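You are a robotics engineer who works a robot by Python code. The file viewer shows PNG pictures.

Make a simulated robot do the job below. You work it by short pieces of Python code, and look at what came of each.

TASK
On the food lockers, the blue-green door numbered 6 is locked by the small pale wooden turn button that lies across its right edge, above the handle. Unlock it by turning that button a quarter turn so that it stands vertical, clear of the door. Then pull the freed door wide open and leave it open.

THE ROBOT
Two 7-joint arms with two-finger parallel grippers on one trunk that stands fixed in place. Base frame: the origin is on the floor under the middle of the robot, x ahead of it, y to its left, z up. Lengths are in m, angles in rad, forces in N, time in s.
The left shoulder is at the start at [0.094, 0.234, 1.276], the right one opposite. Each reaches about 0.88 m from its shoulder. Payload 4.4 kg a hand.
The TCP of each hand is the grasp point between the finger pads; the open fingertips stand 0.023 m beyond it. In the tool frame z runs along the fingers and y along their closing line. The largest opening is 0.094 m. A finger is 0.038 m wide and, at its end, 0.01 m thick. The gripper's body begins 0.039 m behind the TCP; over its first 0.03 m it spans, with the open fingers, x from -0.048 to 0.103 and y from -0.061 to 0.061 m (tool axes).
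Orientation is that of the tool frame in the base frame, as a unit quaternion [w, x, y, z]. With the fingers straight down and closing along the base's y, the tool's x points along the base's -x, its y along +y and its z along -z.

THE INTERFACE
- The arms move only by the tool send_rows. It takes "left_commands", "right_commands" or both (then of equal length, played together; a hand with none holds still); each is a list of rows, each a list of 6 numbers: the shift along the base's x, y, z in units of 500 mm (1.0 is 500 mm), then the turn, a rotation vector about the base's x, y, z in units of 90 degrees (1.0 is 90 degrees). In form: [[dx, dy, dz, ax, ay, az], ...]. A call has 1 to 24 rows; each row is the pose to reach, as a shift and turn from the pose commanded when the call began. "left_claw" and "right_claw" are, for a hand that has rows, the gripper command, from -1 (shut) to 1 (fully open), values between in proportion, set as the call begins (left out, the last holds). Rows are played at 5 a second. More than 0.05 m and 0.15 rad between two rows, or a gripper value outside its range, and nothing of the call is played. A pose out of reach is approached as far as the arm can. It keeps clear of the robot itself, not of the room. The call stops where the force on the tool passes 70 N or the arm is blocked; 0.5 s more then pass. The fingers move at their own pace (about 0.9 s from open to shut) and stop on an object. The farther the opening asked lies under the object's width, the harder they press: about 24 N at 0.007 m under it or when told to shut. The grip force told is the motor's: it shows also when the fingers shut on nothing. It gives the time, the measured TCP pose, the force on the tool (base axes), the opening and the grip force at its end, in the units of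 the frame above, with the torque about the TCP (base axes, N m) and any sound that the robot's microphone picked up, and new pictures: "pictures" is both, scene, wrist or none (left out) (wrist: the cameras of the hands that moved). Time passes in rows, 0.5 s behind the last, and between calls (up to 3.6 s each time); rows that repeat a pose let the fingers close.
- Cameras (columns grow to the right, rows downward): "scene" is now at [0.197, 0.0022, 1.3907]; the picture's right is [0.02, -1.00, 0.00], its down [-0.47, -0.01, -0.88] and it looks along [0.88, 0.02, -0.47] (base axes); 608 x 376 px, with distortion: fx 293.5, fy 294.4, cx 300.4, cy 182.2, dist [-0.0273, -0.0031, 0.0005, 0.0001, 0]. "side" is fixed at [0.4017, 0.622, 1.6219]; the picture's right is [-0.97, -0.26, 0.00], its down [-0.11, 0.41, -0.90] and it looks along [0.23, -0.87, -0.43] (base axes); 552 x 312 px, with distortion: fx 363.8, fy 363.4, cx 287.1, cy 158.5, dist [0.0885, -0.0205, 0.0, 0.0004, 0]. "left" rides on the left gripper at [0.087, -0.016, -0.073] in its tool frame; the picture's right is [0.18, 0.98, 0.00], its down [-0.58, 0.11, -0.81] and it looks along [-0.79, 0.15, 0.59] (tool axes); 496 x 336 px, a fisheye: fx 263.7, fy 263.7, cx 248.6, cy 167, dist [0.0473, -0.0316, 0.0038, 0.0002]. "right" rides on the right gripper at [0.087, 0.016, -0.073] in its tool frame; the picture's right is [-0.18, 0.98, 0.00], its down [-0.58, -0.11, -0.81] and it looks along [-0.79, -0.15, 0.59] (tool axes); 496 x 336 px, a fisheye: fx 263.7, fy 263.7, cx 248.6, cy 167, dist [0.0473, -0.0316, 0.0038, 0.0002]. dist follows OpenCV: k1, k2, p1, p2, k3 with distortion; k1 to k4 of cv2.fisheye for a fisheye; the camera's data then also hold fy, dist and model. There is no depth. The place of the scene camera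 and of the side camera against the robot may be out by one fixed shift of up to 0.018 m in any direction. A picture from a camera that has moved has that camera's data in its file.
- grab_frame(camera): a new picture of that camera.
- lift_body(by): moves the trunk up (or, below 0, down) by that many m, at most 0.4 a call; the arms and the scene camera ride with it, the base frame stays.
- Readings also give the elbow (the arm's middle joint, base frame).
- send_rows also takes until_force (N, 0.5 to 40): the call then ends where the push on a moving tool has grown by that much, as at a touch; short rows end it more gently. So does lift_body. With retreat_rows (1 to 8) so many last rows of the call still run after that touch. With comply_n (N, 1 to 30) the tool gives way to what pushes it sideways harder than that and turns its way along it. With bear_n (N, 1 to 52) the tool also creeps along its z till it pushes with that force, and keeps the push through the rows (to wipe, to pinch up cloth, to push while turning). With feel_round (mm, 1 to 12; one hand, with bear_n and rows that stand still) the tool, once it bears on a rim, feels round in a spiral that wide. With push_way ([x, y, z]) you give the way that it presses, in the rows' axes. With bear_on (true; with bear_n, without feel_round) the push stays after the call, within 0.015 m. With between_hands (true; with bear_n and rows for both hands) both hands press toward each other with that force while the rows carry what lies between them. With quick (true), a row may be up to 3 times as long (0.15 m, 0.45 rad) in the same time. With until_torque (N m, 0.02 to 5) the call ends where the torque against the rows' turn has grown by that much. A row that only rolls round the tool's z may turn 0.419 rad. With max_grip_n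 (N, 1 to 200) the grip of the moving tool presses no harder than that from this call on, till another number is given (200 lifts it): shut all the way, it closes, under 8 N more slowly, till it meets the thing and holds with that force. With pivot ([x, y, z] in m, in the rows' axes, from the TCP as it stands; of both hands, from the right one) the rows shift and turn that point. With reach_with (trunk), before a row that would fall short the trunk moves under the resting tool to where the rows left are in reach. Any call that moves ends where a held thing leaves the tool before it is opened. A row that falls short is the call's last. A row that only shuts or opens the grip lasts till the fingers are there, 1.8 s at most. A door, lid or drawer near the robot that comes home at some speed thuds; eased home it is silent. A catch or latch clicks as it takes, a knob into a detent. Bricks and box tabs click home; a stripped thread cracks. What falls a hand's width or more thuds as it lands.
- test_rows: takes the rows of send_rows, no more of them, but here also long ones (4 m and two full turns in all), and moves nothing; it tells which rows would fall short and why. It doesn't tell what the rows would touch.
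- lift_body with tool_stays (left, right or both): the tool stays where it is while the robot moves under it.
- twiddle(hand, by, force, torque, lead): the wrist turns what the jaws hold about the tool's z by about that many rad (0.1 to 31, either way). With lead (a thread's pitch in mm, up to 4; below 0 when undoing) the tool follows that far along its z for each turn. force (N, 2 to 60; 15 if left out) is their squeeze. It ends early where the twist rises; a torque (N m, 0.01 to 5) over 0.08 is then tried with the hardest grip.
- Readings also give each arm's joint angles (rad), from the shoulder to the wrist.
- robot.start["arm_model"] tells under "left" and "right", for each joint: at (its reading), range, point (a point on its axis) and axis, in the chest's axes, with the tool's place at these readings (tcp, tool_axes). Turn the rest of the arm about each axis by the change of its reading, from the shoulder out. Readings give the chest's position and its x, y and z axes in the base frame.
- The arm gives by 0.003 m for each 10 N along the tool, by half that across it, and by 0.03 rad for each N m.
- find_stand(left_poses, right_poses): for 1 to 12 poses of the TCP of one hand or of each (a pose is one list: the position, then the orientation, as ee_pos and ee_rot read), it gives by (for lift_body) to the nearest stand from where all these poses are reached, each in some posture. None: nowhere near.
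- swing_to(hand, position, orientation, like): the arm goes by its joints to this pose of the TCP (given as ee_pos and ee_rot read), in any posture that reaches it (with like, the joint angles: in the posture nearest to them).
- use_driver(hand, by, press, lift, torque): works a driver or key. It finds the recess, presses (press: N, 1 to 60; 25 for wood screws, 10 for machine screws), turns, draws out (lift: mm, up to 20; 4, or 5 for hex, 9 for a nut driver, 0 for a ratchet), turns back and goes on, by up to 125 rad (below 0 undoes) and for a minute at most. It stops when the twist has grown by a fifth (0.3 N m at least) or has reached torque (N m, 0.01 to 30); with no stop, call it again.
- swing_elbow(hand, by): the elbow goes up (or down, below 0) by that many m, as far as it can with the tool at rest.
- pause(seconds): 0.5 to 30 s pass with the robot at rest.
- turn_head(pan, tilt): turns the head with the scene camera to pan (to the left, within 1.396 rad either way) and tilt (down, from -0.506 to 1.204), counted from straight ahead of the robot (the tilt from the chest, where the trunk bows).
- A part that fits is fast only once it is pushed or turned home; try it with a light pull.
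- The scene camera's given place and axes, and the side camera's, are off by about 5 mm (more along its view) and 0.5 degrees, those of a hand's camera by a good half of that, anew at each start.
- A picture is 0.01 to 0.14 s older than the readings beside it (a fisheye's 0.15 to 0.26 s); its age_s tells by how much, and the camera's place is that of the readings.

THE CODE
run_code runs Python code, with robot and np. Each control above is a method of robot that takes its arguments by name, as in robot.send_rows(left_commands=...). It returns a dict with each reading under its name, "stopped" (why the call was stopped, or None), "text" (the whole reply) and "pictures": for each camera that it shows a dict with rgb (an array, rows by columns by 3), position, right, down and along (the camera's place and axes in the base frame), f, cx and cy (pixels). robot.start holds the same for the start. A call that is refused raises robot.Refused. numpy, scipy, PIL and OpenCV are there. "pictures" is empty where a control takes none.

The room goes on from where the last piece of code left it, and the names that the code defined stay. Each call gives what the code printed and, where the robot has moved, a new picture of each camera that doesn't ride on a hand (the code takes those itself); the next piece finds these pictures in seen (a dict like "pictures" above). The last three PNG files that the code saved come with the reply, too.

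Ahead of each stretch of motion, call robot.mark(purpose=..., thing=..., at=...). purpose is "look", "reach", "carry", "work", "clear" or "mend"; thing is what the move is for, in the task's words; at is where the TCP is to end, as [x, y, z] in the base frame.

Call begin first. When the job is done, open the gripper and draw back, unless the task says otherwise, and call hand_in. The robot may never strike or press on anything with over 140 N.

Request:
begin()

```text
The code runs in /workdir/runs/start0.
time: 0.0
left_ee_pos: [0.3774, 0.0883, 1.5125]
left_ee_rot: [0.0, 0.0, 1.0, -0.001]
left_wrist_force: [-0.4, 0.3, -0.2]
left_ft_torque: [0.03, 0.01, -0.02]
left_width: 0.0938
left_finger_force: 0.0
left_joint angles: [2.213, 1.007, -0.983, 1.747, -0.761, 2.011, -1.604]
left_elbow: [0.3465, 0.391, 1.5071]
right_ee_pos: [0.3853, -0.2502, 1.4336]
right_ee_rot: [0.0, 0.002, 1.0, 0.002]
right_wrist_force: [-0.1, 0.1, 0.2]
right_ft_torque: [-0.03, -0.02, 0.01]
right_width: 0.0941
right_finger_force: 0.1
right_joint angles: [1.916, 1.457, -0.895, 2.028, -0.819, 2.011, -1.888]
right_elbow: [0.2663, -0.5314, 1.4302]
trunk travel left (down, up): [-0.255, 0.133]
chest position: [0.0545, -0.0017, 1.2469]
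chest axes: [[0.9959, -0.0004, -0.09], [0.0004, 1.0, 0.0], [0.09, 0.0, 0.9959]]
head pan, tilt: [0.019, 0.492]
at 0 s; pictures: scene, side
```

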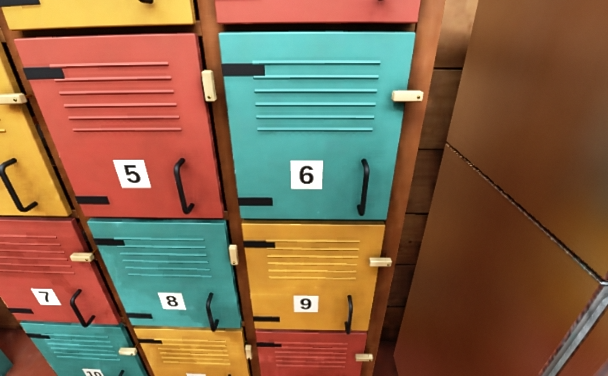

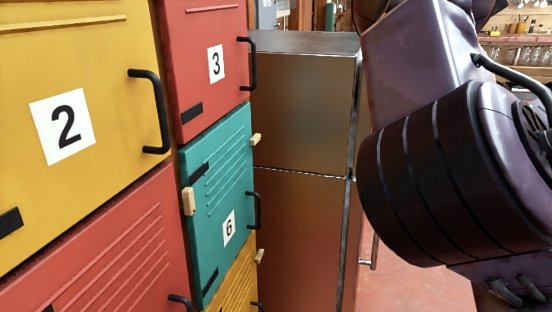

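```python
import cv2, json
from PIL import Image
print(robot.start.keys())
print(robot.start['text'])
print(robot.start['arm_model'])
P={}
for c in ['scene','side','left','right']:
    r=robot.grab_frame(camera=c)
    P[c]=r['pictures'][c]
    print(c,{k:v for k,v in P[c].items() if k!='rgb'})
def up(p,name,s=3,box=None):
    im=Image.fromarray(p['rgb'] if isinstance(p,dict) else p)
    if box: im=im.crop(box)
    im=im.resize((int(im.width*s),int(im.height*s)),Image.BICUBIC); im.save(name)
up(P['scene'],'scene.png',2.5); up(P['side'],'side.png',2.5)
up(np.vstack([P['left']['rgb'],P['right']['rgb']]),'hands.png',1.5)
```

```text
dict_keys(['stopped', 'text', 'time', 'left_ee_pos', 'left_ee_rot', 'left_wrist_force', 'left_ft_torque', 'left_width', 'left_finger_force', 'left_joint angles', 'left_elbow', 'right_ee_pos', 'right_ee_rot', 'right_wrist_force', 'right_ft_torque', 'right_width', 'right_finger_force', 'right_joint angles', 'right_elbow', 'trunk travel left (down, up)', 'chest position', 'chest axes', 'head pan, tilt', 'pictures', 'arm_model'])
time: 0.0
left_ee_pos: [0.3774, 0.0883, 1.5125]
left_ee_rot: [0.0, 0.0, 1.0, -0.001]
left_wrist_force: [-0.4, 0.3, -0.2]
left_ft_torque: [0.03, 0.01, -0.02]
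left_width: 0.0938
left_finger_force: 0.0
left_joint angles: [2.213, 1.007, -0.983, 1.747, -0.761, 2.011, -1.604]
left_elbow: [0.3465, 0.391, 1.5071]
right_ee_pos: [0.3853, -0.2502, 1.4336]
right_ee_rot: [0.0, 0.002, 1.0, 0.002]
right_wrist_force: [-0.1, 0.1, 0.2]
right_ft_torque: [-0.03, -0.02, 0.01]
right_width: 0.0941
right_finger_force: 0.1
right_joint angles: [1.916, 1.457, -0.895, 2.028, -0.819, 2.011, -1.888]
right_elbow: [0.2663, -0.5314, 1.4302]
trunk travel left (down, up): [-0.255, 0.133]
chest position: [0.0545, -0.0017, 1.2469]
chest axes: [[0.9959, -0.0004, -0.09], [0.0004, 1.0, 0.0], [0.09, 0.0, 0.9959]]
head pan, tilt: [0.019, 0.492]
{'left': {'at': [2.21308, 1.00705, -0.98314, 1.74795, -0.76096, 2.00992, -1.60413], 'range': [[-1.15192, 2.96706], [-0.40143, 2.56563], [-2.56563, 2.56563], [0.03491, 2.51327], [-2.86234, 2.86234], [-2.00713, 2.00713], [-3.00197, 3.00197]], 'point': [[0.02, 0.1708, 0.0], [0.0375, 0.2345, 0.0334], [0.1059, 0.289, 0.1038], [0.2686, 0.3901, 0.2854], [0.2873, 0.3006, 0.3553], [0.2854, 0.0882, 0.4558], [0.2904, 0.0881, 0.401]], 'axis': [[0.0, -0.9553, -0.2955], [-0.599, -0.2366, 0.765], [-0.6088, -0.4861, -0.627], [0.7869, -0.2695, -0.5551], [0.008, 0.904, -0.4275], [0.9954, 0.0337, 0.09], [-0.0901, 0.0015, 0.9959]], 'slides': [False, False, False, False, False, False, False], 'tcp': [0.3, 0.0879, 0.2945], 'tool_axes': [[-0.9959, -0.0004, -0.0901], [-0.0003, 1.0, -0.0015], [0.0901, -0.0015, -0.9959]]}, 'right': {'at': [1.91637, 1.4577, -0.89448, 2.02895, -0.81769, 2.00992, -1.88914], 'range': [[-1.15192, 2.96706], [-0.40143, 2.56563], [-2.56563, 2.56563], [0.03491, 2.51327], [-2.86234, 2.86234], [-2.00713, 2.00713], [-3.00197, 3.00197]], 'point': [[0.02, -0.1708, 0.0], [0.0406, -0.2361, 0.0279], [0.083, -0.3299, 0.0729], [0.1966,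 -0.5314, 0.2001], [0.2409, -0.4526, 0.2713], [0.2986, -0.2511, 0.3775], [0.3036, -0.2509, 0.3227]], 'axis': [[0.0, -0.9553, 0.2955], [0.3388, -0.278, -0.8989], [0.3778, -0.8348, 0.4006], [-0.8035, -0.0806, 0.5898], [0.2455, 0.8577, 0.4518], [-0.9452, 0.3154, -0.0851], [0.0906, 0.0029, -0.9959]], 'slides': [False, False, False, False, False, False, False], 'tcp': [0.3133, -0.2506, 0.2162], 'tool_axes': [[-0.9959, 0.0025, -0.0906], [0.0022, 1.0, 0.0031], [0.0906, 0.0029, -0.9959]]}}
scene {'position': array([0.197 , 0.0022, 1.3907]), 'right': array([ 0.0195, -0.9998,  0.    ]), 'down': array([-0.4729, -0.0092, -0.8811]), 'along': array([ 0.8809,  0.0171, -0.473 ]), 'f': 293.5, 'cx': 300.4, 'cy': 182.2, 'fy': 294.4, 'dist': array([-0.0273, -0.0031,  0.0005,  0.0001,  0.    ]), 'model': 'radial', 'age_s': 0.019}
side {'position': array([0.4017, 0.622 , 1.6219]), 'right': array([-0.966 , -0.2584,  0.    ]), 'down': array([-0.1104,  0.4127, -0.9041]), 'along': array([ 0.2337, -0.8734, -0.4272]), 'f': 363.8, 'cx': 287.1, 'cy': 158.5, 'fy': 363.4, 'dist': array([ 0.0885, -0.0205,  0.    ,  0.0004,  0.    ]), 'model': 'radial', 'age_s': 0.111}
left {'position': array([0.2915, 0.0712, 1.5859]), 'right': array([-0.1849,  0.9827, -0.0019]), 'down': array([0.5808, 0.1108, 0.8065]), 'along': array([ 0.7928,  0.1481, -0.5912]), 'f': 263.7, 'cx': 248.6, 'cy': 167.0, 'fy': 263.7, 'dist': array([ 0.0473, -0.0316,  0.0038,  0.0002]), 'model': 'fisheye', 'age_s': 0.243}
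right {'position': array([ 0.2967, -0.2349,  1.5067]), 'right': array([0.1872, 0.9823, 0.0024]), 'down': array([ 0.5795, -0.1125,  0.8072]), 'along': array([ 0.7932, -0.1497, -0.5903]), 'f': 263.7, 'cx': 248.6, 'cy': 167.0, 'fy': 263.7, 'dist': array([ 0.0473, -0.0316,  0.0038,  0.0002]), 'model': 'fisheye', 'age_s': 0.183}
at 0 s; pictures: scene.png, side.png, hands.png
```

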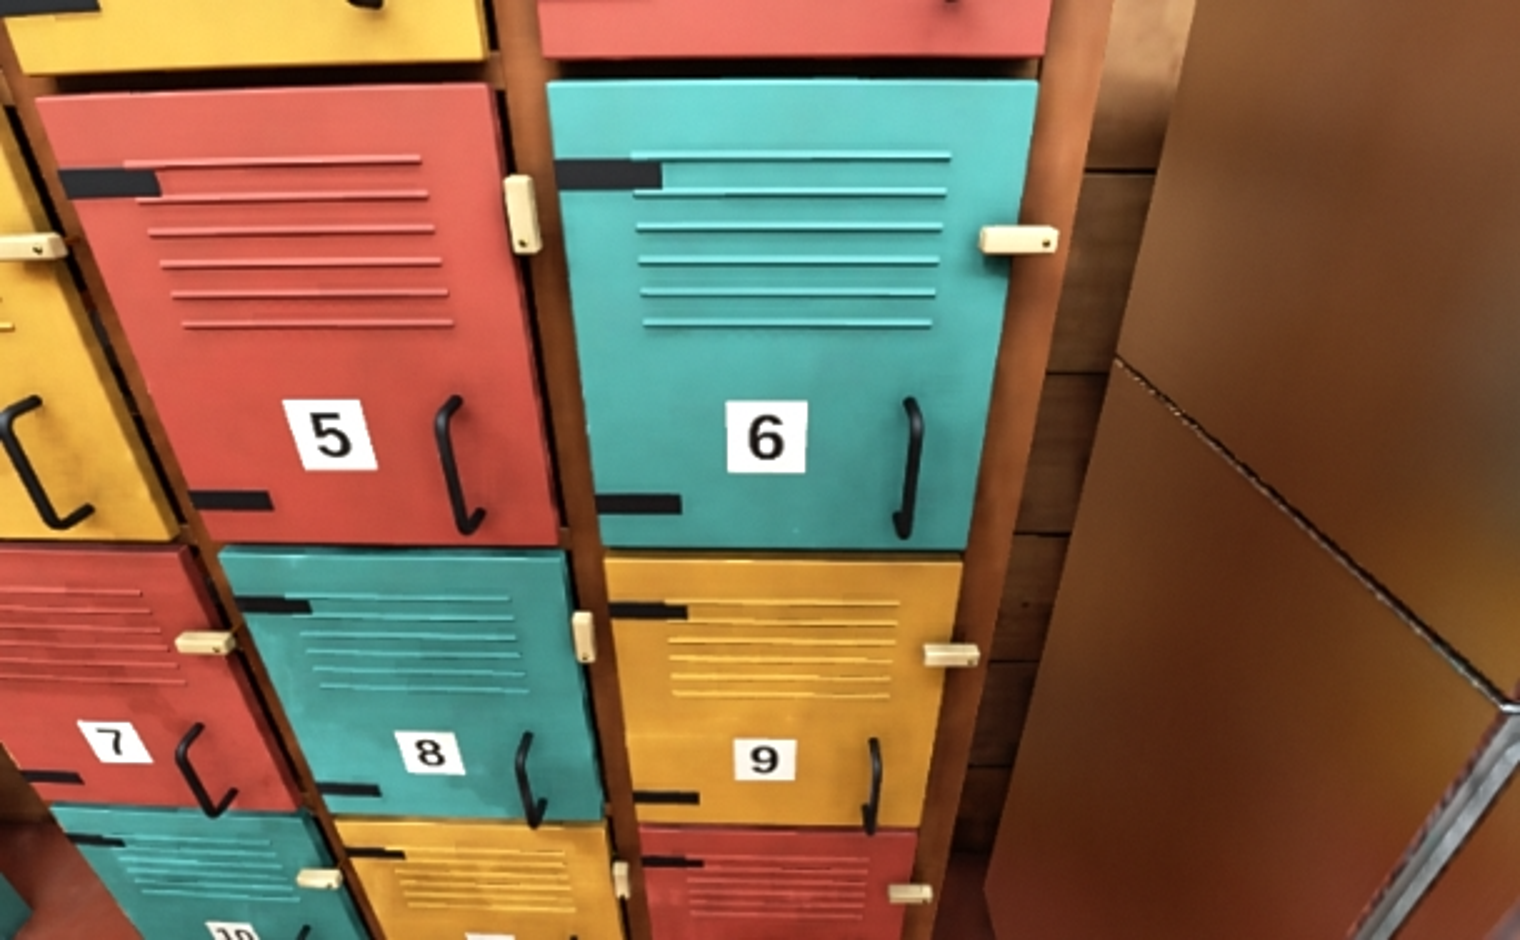

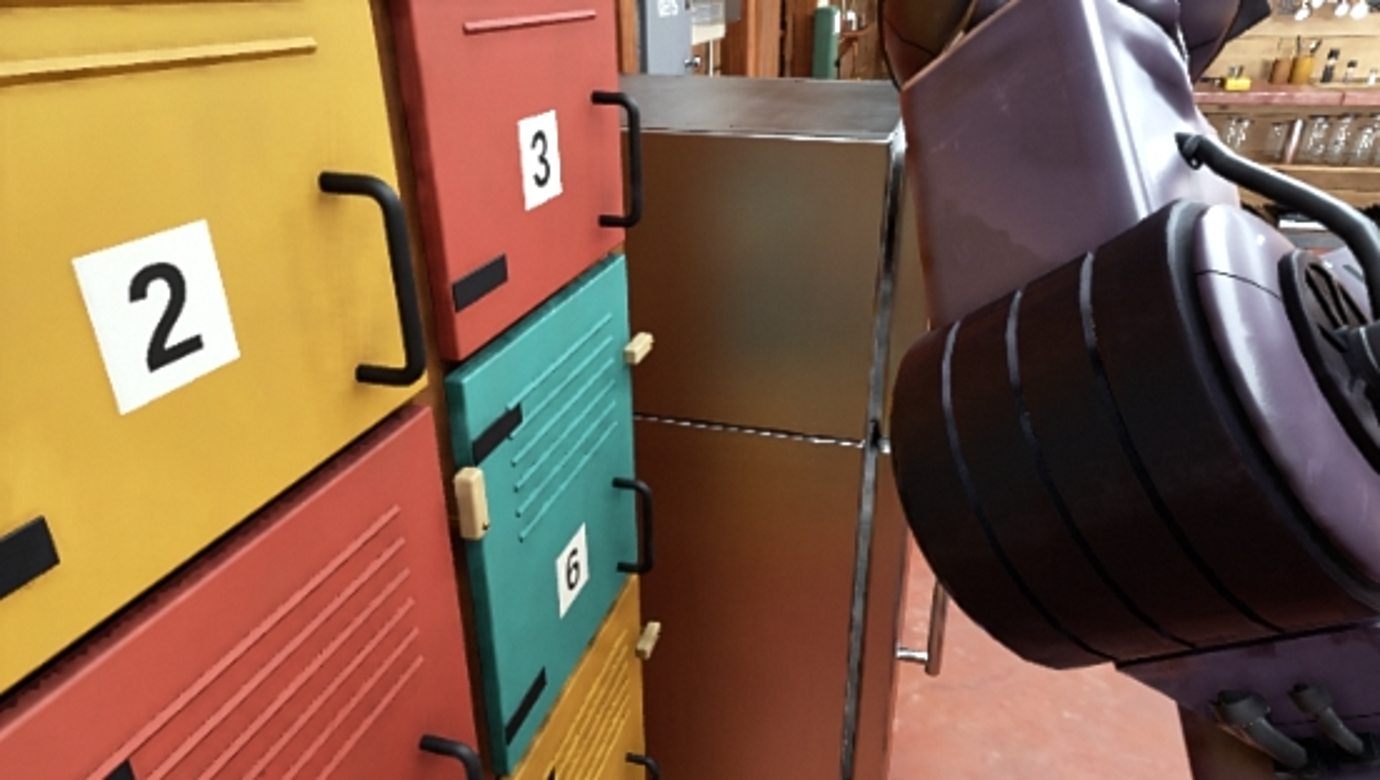

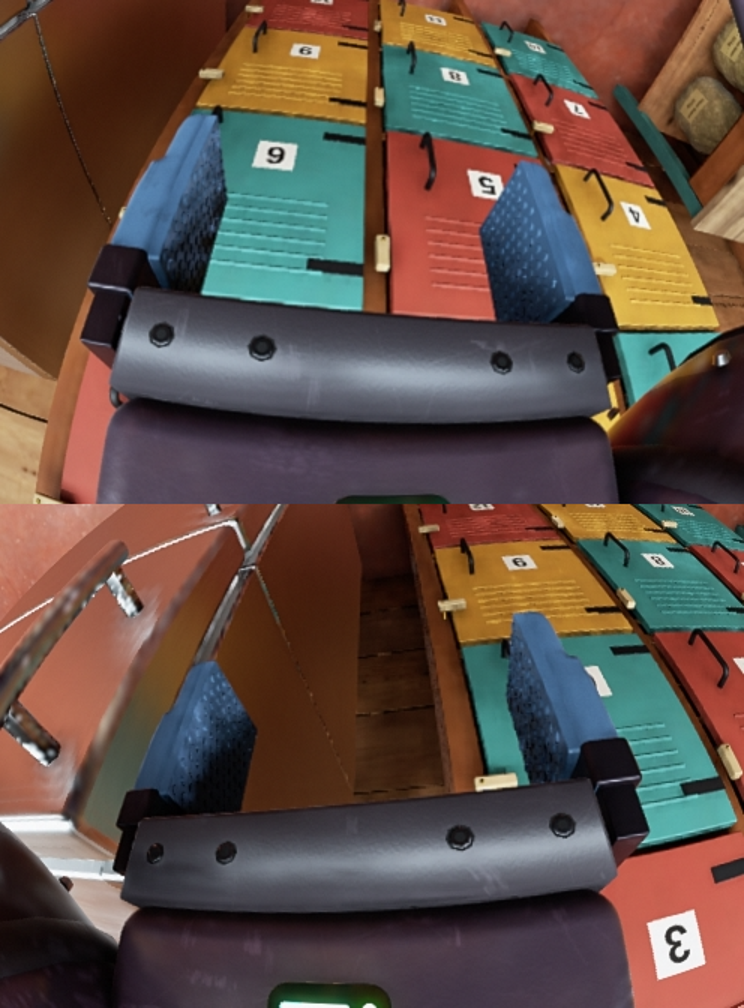

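```python
from PIL import ImageDraw
def crop(p,box,s,step=10):
    im=Image.fromarray(p['rgb']).crop(box)
    im=im.resize((im.width*s,im.height*s),Image.BICUBIC)
    d=ImageDraw.Draw(im)
    for x in range((box[0]//step+1)*step,box[2],step):
        X=(x-box[0]+.5)*s; d.line([(X,0),(X,8)],fill='white'); d.text((X-8,9),str(x),fill='white')
        for y in range((box[1]//step+1)*step,box[3],step):
            Y=(y-box[1]+.5)*s; d.ellipse([X-1,Y-1,X+1,Y+1],fill='magenta')
    for y in range((box[1]//step+1)*step,box[3],step):
        Y=(y-box[1]+.5)*s; d.line([(0,Y),(8,Y)],fill='white'); d.text((9,Y-5),str(y),fill='white')
    return im
crop(P['scene'],(330,20,450,230),6).save('a.png')
crop(P['side'],(165,90,285,312),6).save('b.png')
crop(P['right'],(280,40,496,240),6).save('c.png')
```

```text
at 0 s; pictures: a.png, b.png, c.png
```

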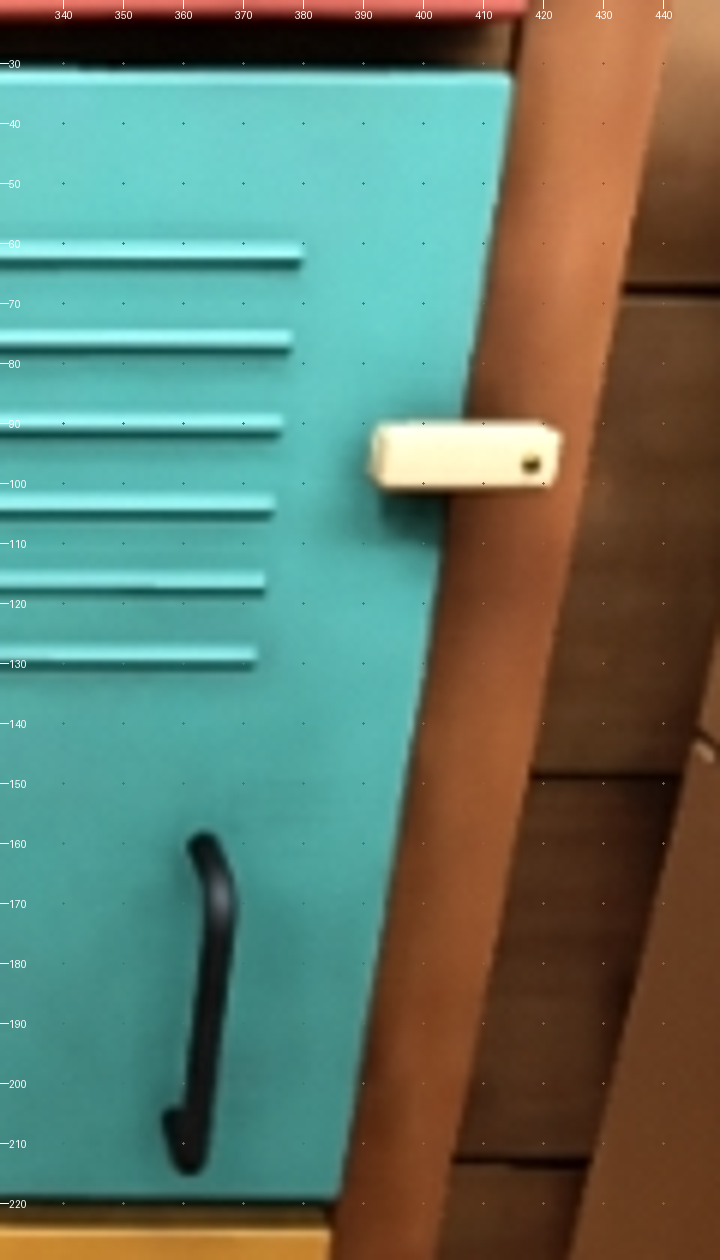

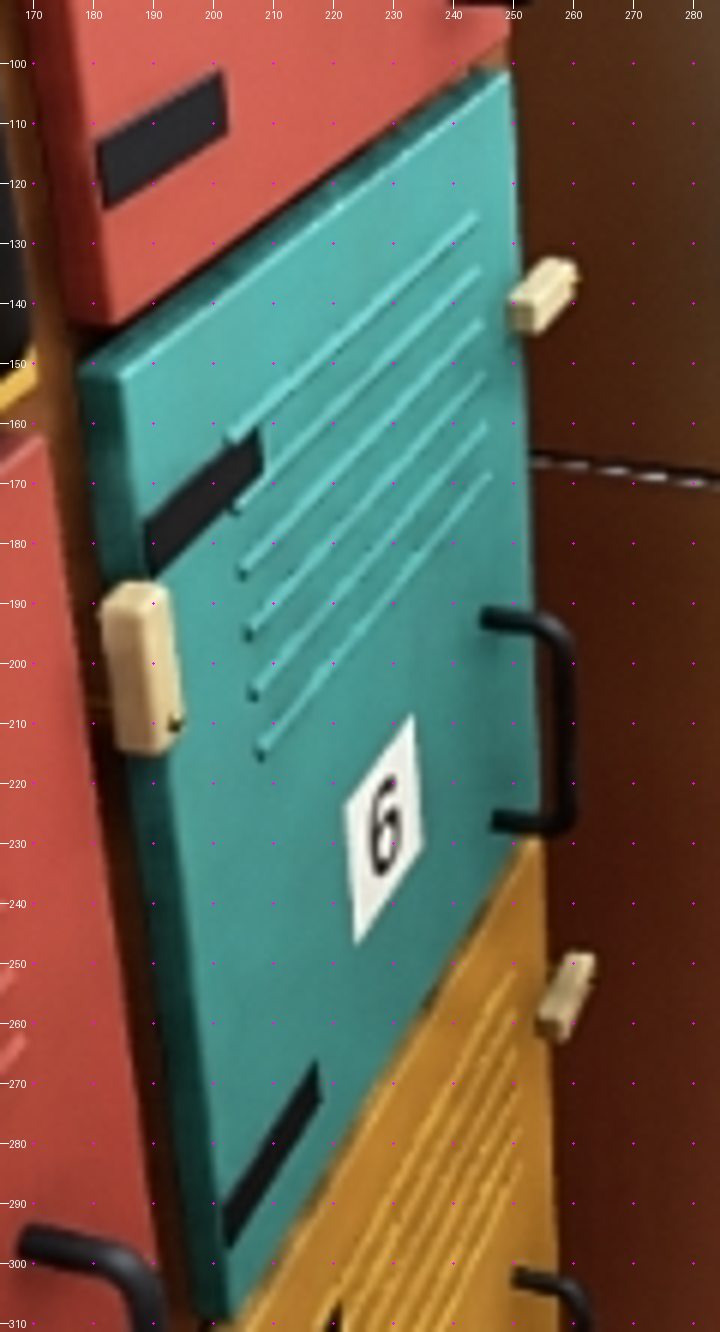

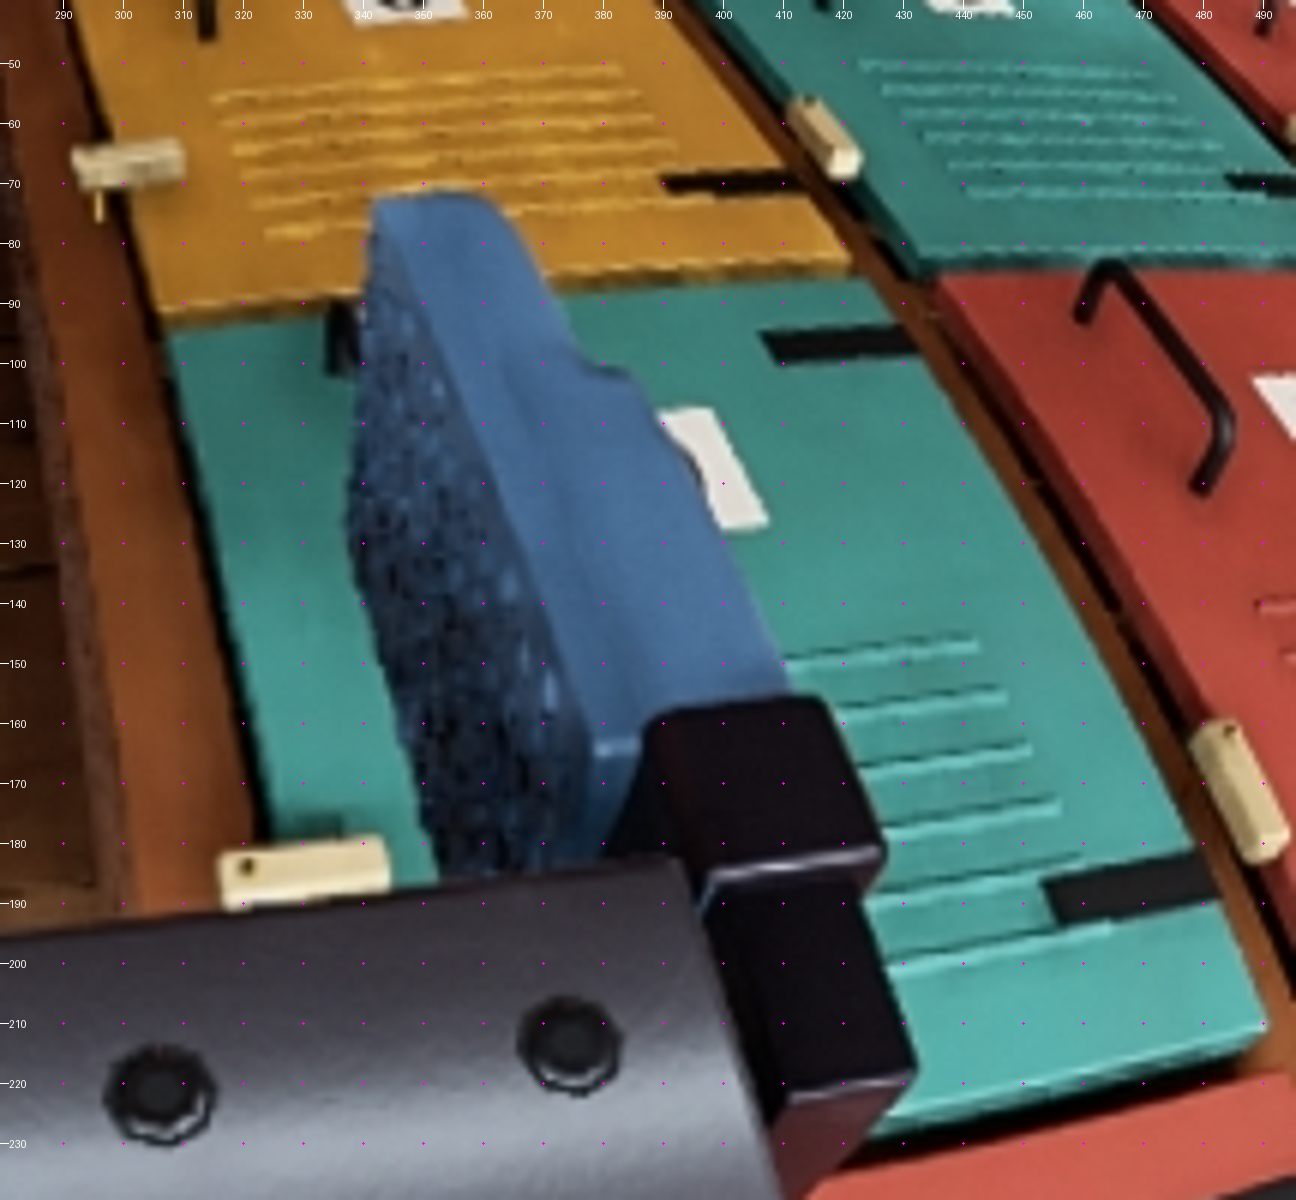

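```python
crop(P['scene'],(150,20,340,230),6).save('a.png')
crop(P['left'],(120,20,340,215),6).save('b.png')
```

```text
at 0 s; pictures: a.png, b.png
```

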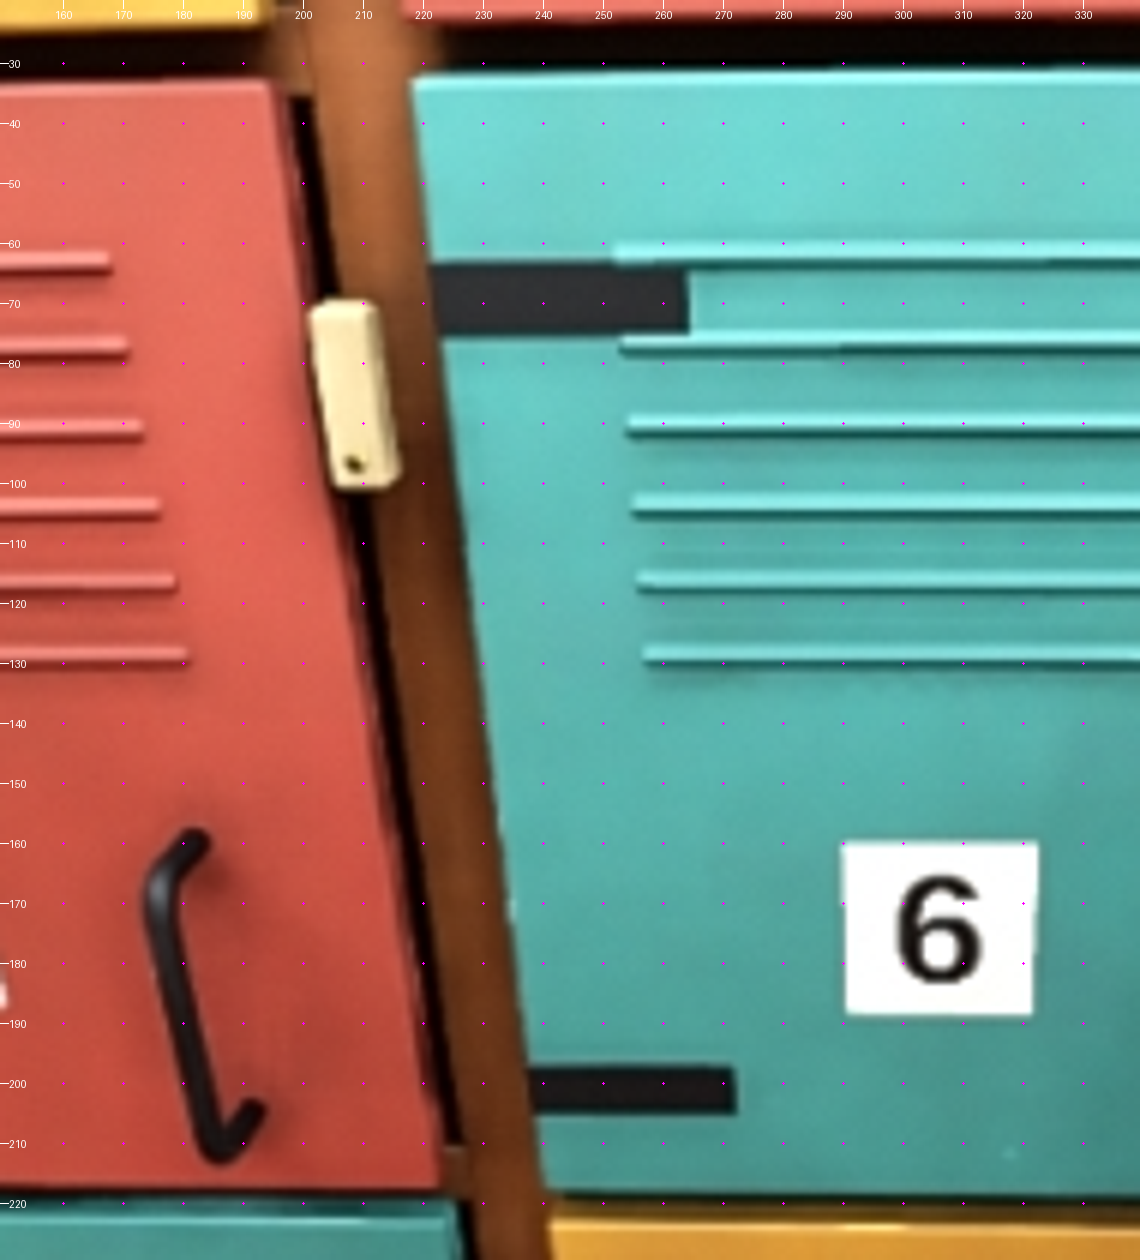

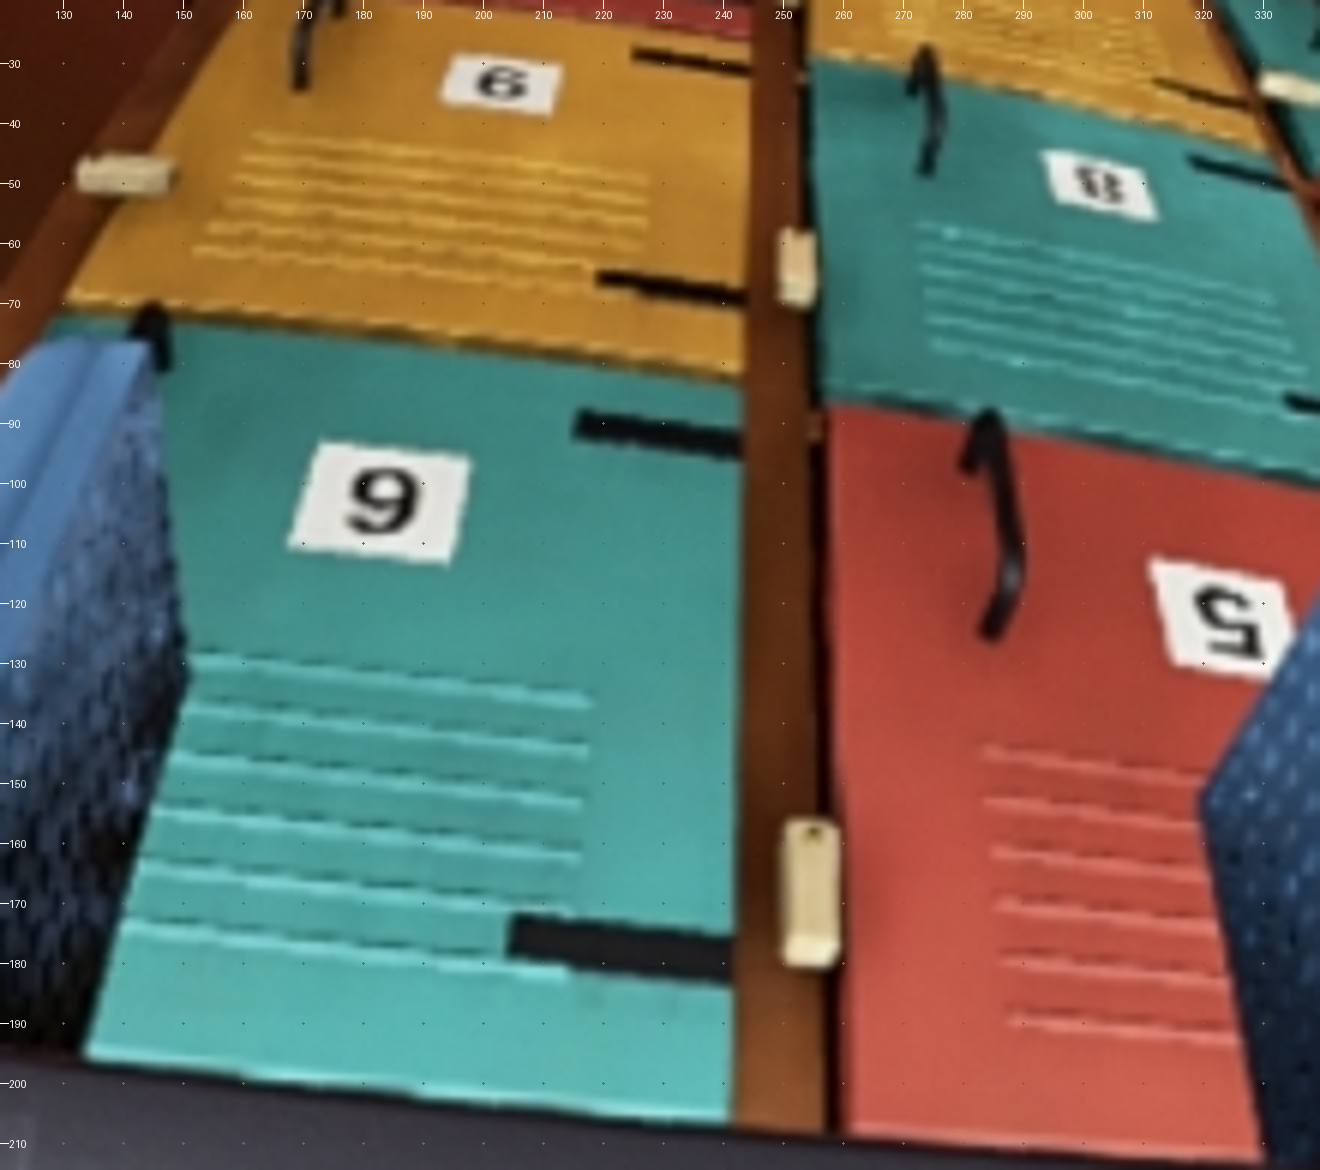

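```python
from scipy.spatial.transform import Rotation as Rot
from scipy.optimize import least_squares
def Kof(p): return np.array([[p['f'],0,p['cx']],[0,p.get('fy',p['f']),p['cy']],[0,0,1.]])
def Rof(p): 
    return Rot.from_matrix(np.array([p['right'],p['down'],p['along']]).T).as_matrix()
def ray(p,uv,corr=None):
    pt=np.array([[uv]],float)
    if p['model']=='fisheye': n=cv2.fisheye.undistortPoints(pt,Kof(p),np.array(p['dist'],float))[0,0]
    else: n=cv2.undistortPoints(pt,Kof(p),np.array(p['dist'],float))[0,0]
    R=Rof(p); o=np.array(p['position'],float)
    if corr is not None: o=o+R@corr[:3]; R=R@Rot.from_rotvec(corr[3:]).as_matrix()
    d=R@np.array([n[0],n[1],1]); return o,d/np.linalg.norm(d)
def proj(p,X,corr=None):
    R=Rof(p); o=np.array(p['position'],float)
    if corr is not None: o=o+R@corr[:3]; R=R@Rot.from_rotvec(corr[3:]).as_matrix()
    c=(np.atleast_2d(X)-o)@R
    if p['model']=='fisheye':
        r=np.hypot(c[:,0],c[:,1]); th=np.arctan2(r,c[:,2]); k=p['dist']
        td=th*(1+k[0]*th**2+k[1]*th**4+k[2]*th**6+k[3]*th**8)
        u=np.c_[p['f']*td*c[:,0]/r+p['cx'],p['fy']*td*c[:,1]/r+p['cy']]
    else:
        u=cv2.projectPoints(c.reshape(-1,1,3),np.zeros(3),np.zeros(3),Kof(p),np.array(p['dist'],float))[0].reshape(-1,2)
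    return u[0] if np.ndim(X)==1 else u
def tri(rays):
    A=np.zeros((3,3));b=np.zeros(3)
    for o,d in rays:
        M=np.eye(3)-np.outer(d,d);A+=M;b+=M@o
    X=np.linalg.solve(A,b)
    return X,[np.linalg.norm(np.cross(X-o,d)) for o,d in rays]
obs={
'screw6':{'scene':(418,96.8),'side':(260.3,136.3),'right':(320.6,183.8)},
'screw5':{'scene':(208.3,96.8),'side':(193.7,210),'right':(484.3,161.3),'left':(255,158.2)},
'TL':{'scene':(218.2,32.7),'side':(184.7,152),'right':(490.5,210.5),'left':(241.3,206)},
'TR':{'scene':(414.8,32.3),'side':(249.3,101.5)},
'BR':{'scene':(385.8,219),'side':(254.5,226),'right':(307.3,95.5)},
'BL':{'scene':(240.3,218.3),'side':(203.5,309.5),'right':(423.7,86),'left':(243.3,84.3)},
'lTL':{'scene':(289.6,159.8),'side':(221.7,223.5),'right':(407.5,126.7),'left':(194.3,113.6)},
'lTR':{'scene':(322.6,159.8),'side':(233.3,208),'left':(167.3,110.7)},
'lBR':{'scene':(321.5,188.5),'side':(235,230.3),'left':(172.7,93)},
'lBL':{'scene':(290.5,188.3),'side':(223.7,247.3),'right':(398,107.2),'left':(198,95.4)},
'hT':{'scene':(363,160),'side':(245.3,192.2)},
'hB':{'scene':(358.7,205.7),'side':(247,226.2),'right':(335,101)},
'h5T':{'scene':(182,159.5),'side':(168.7,296.3),'right':(479.5,120.7),'left':(284.5,125)},
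'h5B':{'scene':(191.7,204),'right':(459.8,92.5),'left':(280.8,97.3)},
'hingeBR':{'scene':(264.4,75.3),'side':(208.5,168.5),'right':(452.7,185.8),'left':(204.7,171.5)},
'hinge2TR':{'scene':(272,197),'side':(217.3,266),'right':(408.7,100.3),'left':(214.7,92.8)},
}
for k,o in obs.items():
    X,e=tri([ray(P[c],uv) for c,uv in o.items()]); print(k,X.round(4),np.round(e,4))
def bundle(obs,P,camof=lambda c:c.rstrip('0123456789')):
    cams=['scene','side','left','right']; names=list(obs)
    X0=np.array([tri([ray(P[c],uv) for c,uv in obs[k].items()])[0] for k in names])
    def res(v):
        C=v[:24].reshape(4,6); sh=v[24:27]; X=v[27:].reshape(-1,3); r=[]
        def cc(c):
            cr=C[cams.index(camof(c))].copy()
            if camof(c) in('scene','side'): cr[:3]+=Rof(P[c]).T@sh
            return cr
        for k,x in zip(names,X):
            for c,uv in obs[k].items(): r+=list((proj(P[c],x,cc(c))-uv)/0.5)
        for i,c in enumerate(cams):
            s=1 if i<2 else .55
            r+=list(C[i,:3]/(np.array([.004,.004,.006])*s))+list(C[i,3:]/(0.007*s))
        r+=list(sh/0.009)
        res.cc={c:cc(c) for c in P}
        return np.array(r)
    s=least_squares(res,np.r_[np.zeros(27),X0.ravel()],x_scale=0.01)
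    res(s.x)
    cov=np.linalg.inv(s.jac.T@s.jac); sd=np.sqrt(np.diag(cov))
    print('cost',s.cost,'n',len(s.fun)); print(s.x[:24].reshape(4,6).round(4),s.x[24:27].round(4))
    X={k:x for k,x in zip(names,s.x[27:].reshape(-1,3))}
    for k,e in zip(names,sd[27:].reshape(-1,3)): print(k,X[k].round(4),e.round(4))
    return X,res.cc
X,CC=bundle(obs,P)
```

```text
screw6 [ 0.684  -0.182   1.2814] [0.0072 0.0025 0.0089]
screw5 [0.6818 0.1601 1.2791] [0.0086 0.0058 0.0063 0.0069]
TL [0.7002 0.1373 1.3737] [0.0079 0.0048 0.0058 0.0057]
TR [ 0.7034 -0.1632  1.3792] [0.0035 0.0035]
BR [ 0.7065 -0.1681  1.0202] [0.0093 0.0042 0.0068]
BL [0.7013 0.1361 1.0239] [0.008  0.0056 0.0056 0.0074]
lTL [0.6999 0.0286 1.1586] [0.0092 0.0059 0.0074 0.0069]
lTR [ 0.6999 -0.0318  1.1623] [0.006  0.0043 0.0089]
lBR [ 0.6994 -0.0318  1.1005] [0.0064 0.0045 0.0095]
lBL [0.6992 0.029  1.0971] [0.0093 0.0062 0.0062 0.0084]
hT [ 0.7034 -0.1044  1.1644] [0.0028 0.0028]
hB [ 0.703  -0.1087  1.0572] [0.0075 0.0021 0.0087]
h5T [0.6992 0.2346 1.1582] [0.0087 0.0061 0.0065 0.0075]
h5B [0.6837 0.2244 1.0708] [0.0076 0.0066 0.0023]
hingeBR [0.6975 0.068  1.3107] [0.0082 0.0051 0.006  0.0063]
hinge2TR [0.6996 0.0666 1.0768] [0.0089 0.0053 0.0065 0.007 ]
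cost 15.500100174440927 n 135
[[ 0.0004  0.0009  0.0016 -0.0028  0.0003  0.0041]
 [ 0.0016  0.0004  0.0004  0.0051 -0.0004 -0.0035]
 [ 0.0006 -0.0002  0.0018 -0.0014  0.0014  0.0013]
 [-0.0004  0.001  -0.0013 -0.0002 -0.0009  0.0007]] [-0.0069 -0.0041 -0.0083]
screw6 [ 0.6776 -0.185   1.2769] [0.0045 0.0022 0.0033]
screw5 [0.6775 0.1576 1.2762] [0.0041 0.0028 0.0032]
TL [0.6957 0.1344 1.3704] [0.0042 0.0026 0.0027]
TR [ 0.6973 -0.1701  1.3705] [0.0048 0.0025 0.0028]
BR [ 0.6991 -0.1709  1.018 ] [0.0049 0.0025 0.0056]
BL [0.6957 0.1337 1.0224] [0.0045 0.0029 0.0052]
lTL [0.6953 0.0268 1.1558] [0.0044 0.0023 0.0041]
lTR [ 0.6947 -0.0343  1.1569] [0.0046 0.0023 0.0042]
lBR [ 0.6938 -0.0342  1.0956] [0.0046 0.0023 0.0047]
lBL [0.6945 0.0271 1.0945] [0.0045 0.0024 0.0046]
hT [ 0.6948 -0.1099  1.1564] [0.0048 0.0024 0.0043]
hB [ 0.6956 -0.1115  1.0544] [0.0047 0.0023 0.0051]
h5T [0.6945 0.2318 1.1558] [0.0043 0.0033 0.0041]
h5B [0.6925 0.2301 1.0575] [0.0051 0.0037 0.0053]
hingeBR [0.6933 0.0656 1.3074] [0.0042 0.0024 0.003 ]
hinge2TR [0.6946 0.0646 1.0746] [0.0045 0.0025 0.0047]
at 0 s; pictures: none, as the robot has not moved
```

```python
crop(P['right'],(0,0,260,270),4,20).save('a.png')
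crop(P['side'],(240,10,400,312),4,20).save('b.png')
crop(P['scene'],(430,130,608,376),4,20).save('c.png')
```

```text
at 0 s; pictures: a.png, b.png, c.png
```

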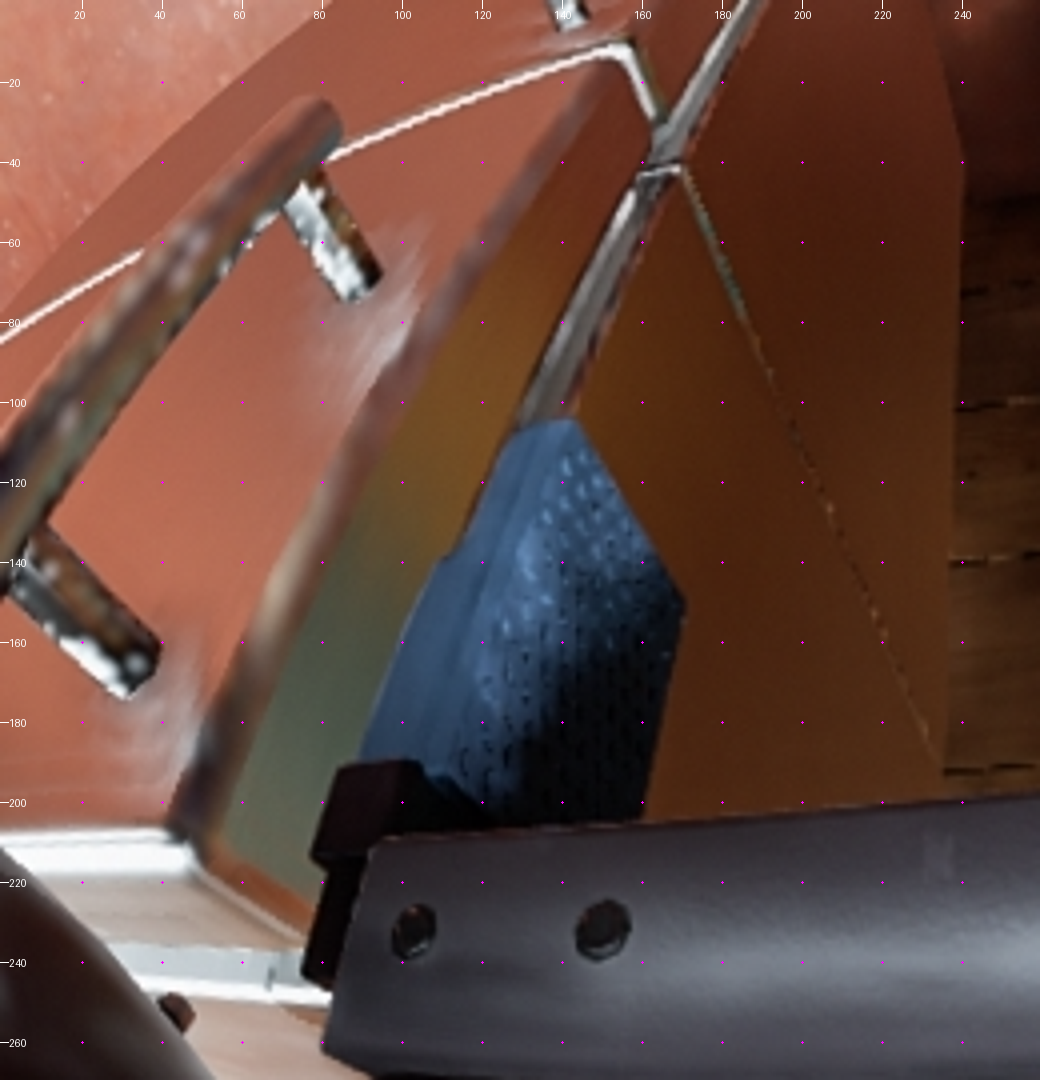

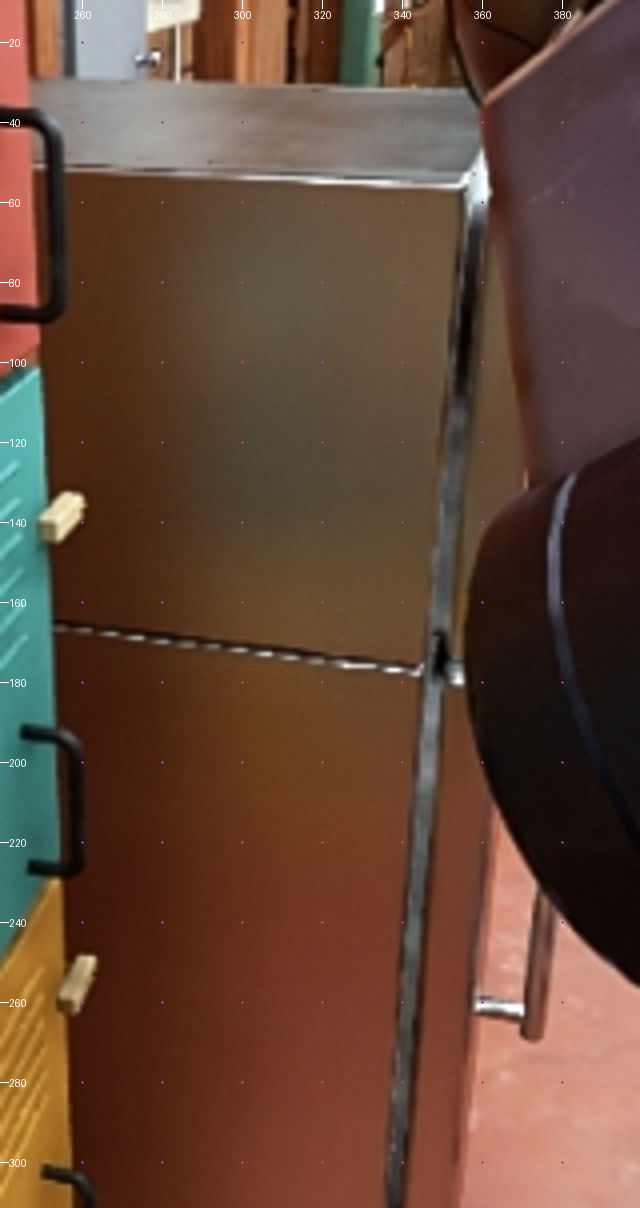

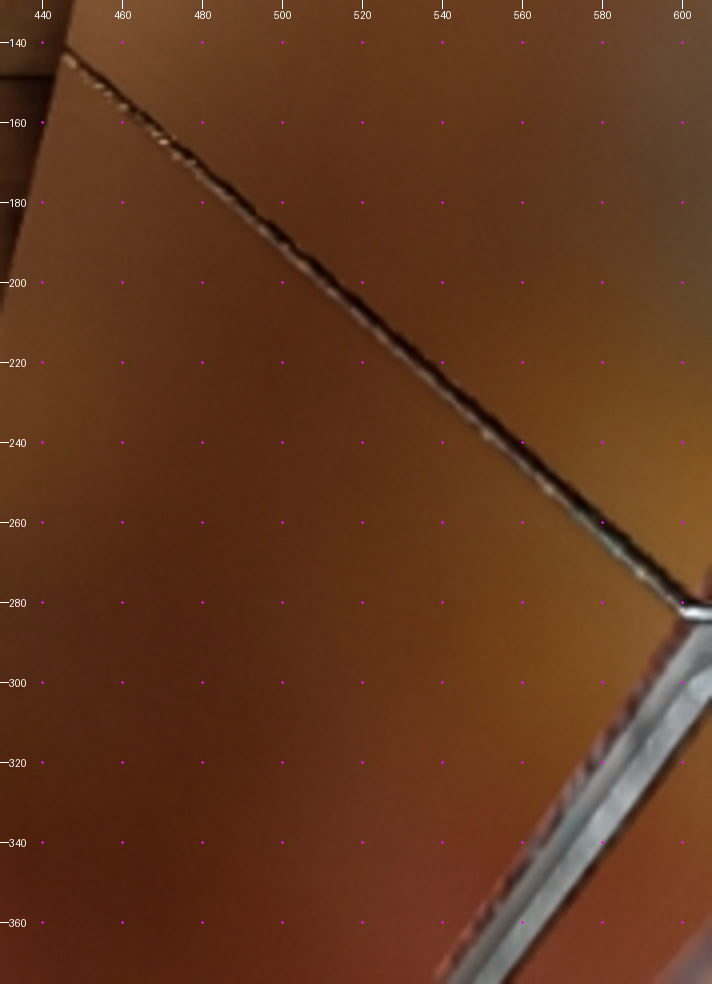

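```python
def T(d): return tri([ray(P[c],uv,CC[c]) for c,uv in d.items()])
def hit(c,uv,ax,val):
    o,d=ray(P[c],uv,CC[c]); return (o+d*(val-o[ax])/d[ax]).round(4)
f,e=T({'scene':(601,281),'side':(345,177),'right':(170,42)});print('fridge seam front',f,e)
print('back',T({'scene':(445,142),'right':(235,191)}))
print('top',hit('side',(355,56),1,f[1]),hit('side',(260,52),1,f[1]))
print('door front',hit('right',(155,11),1,f[1]),hit('right',(47,211),1,f[1]))
xf=hit('right',(155,11),1,f[1])[0]
a=hit('right',(90,70),0,xf);b=hit('right',(35,167),0,xf);print('handle',a,b,hit('right',(80,27),1,a[1]),hit('right',(2,135),1,b[1]))
# button
for uv in [(392.5,92),(392,100.8),(423,92),(421.5,100.5)]: print('btn',hit('scene',uv,0,0.679))
for uv in [(201,71.5),(211,72),(204.5,101),(214,101)]: print('btn5',hit('scene',uv,0,0.679))
for uv in [(181.5,190),(190,190),(183.5,214),(192,214.5)]: print('btn5 side',hit('side',uv,1,0.1576+0.008))
for uv in [(249,140),(254,141),(249.5,145),(254,145)]: print('btn6 side',hit('side',uv,1,-0.143))
for uv in [(258.5,200),(258.5,222),(256.6,210),(260.4,210)]: print('handle',hit('side',uv,1,-0.1105))
for uv in [(363.2,175),(368.4,175),(360.8,200),(365.3,200)]: print('handle',hit('scene',uv,0,0.664))
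```

```text
fridge seam front [ 0.47957951 -0.41386155  1.07327752] [np.float64(0.0014086094622026), np.float64(0.0011412567558605237), np.float64(0.0007954166497675715)]
back (array([ 1.00022996, -0.41120193,  1.07624176]), [np.float64(0.0031262913835652956), np.float64(0.003126291383564865)])
top [ 0.4804 -0.4139  1.4451] [ 0.7517 -0.4139  1.4445]
door front [ 0.4128 -0.4139  1.0805] [ 0.4152 -0.4139  1.4392]
handle [ 0.4128 -0.4636  1.2388] [ 0.4128 -0.459   1.3932] [ 0.3602 -0.4636  1.2113] [ 0.3664 -0.459   1.3933]
btn [ 0.679  -0.1428  1.2837]
btn [ 0.679  -0.144   1.2695]
btn [ 0.679  -0.1923  1.284 ]
btn [ 0.679  -0.1924  1.2704]
btn5 [0.679  0.1644 1.3156]
btn5 [0.679  0.1484 1.3147]
btn5 [0.679  0.1659 1.2691]
btn5 [0.679 0.15  1.269]
btn5 side [0.6902 0.1656 1.3171]
btn5 side [0.675  0.1656 1.3193]
btn5 side [0.6924 0.1656 1.2709]
btn5 side [0.6768 0.1656 1.2725]
btn6 side [ 0.692  -0.143   1.2832]
btn6 side [ 0.6793 -0.143   1.282 ]
btn6 side [ 0.6913 -0.143   1.2703]
btn6 side [ 0.6797 -0.143   1.2716]
handle [ 0.6611 -0.1105  1.1393]
handle [ 0.6631 -0.1105  1.0739]
handle [ 0.6671 -0.1105  1.1092]
handle [ 0.657  -0.1105  1.1109]
handle [ 0.664  -0.1065  1.1406]
handle [ 0.664  -0.1159  1.1406]
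handle [ 0.664  -0.1072  1.0878]
handle [ 0.664  -0.1157  1.0878]
at 0 s; pictures: none, as the robot has not moved
```

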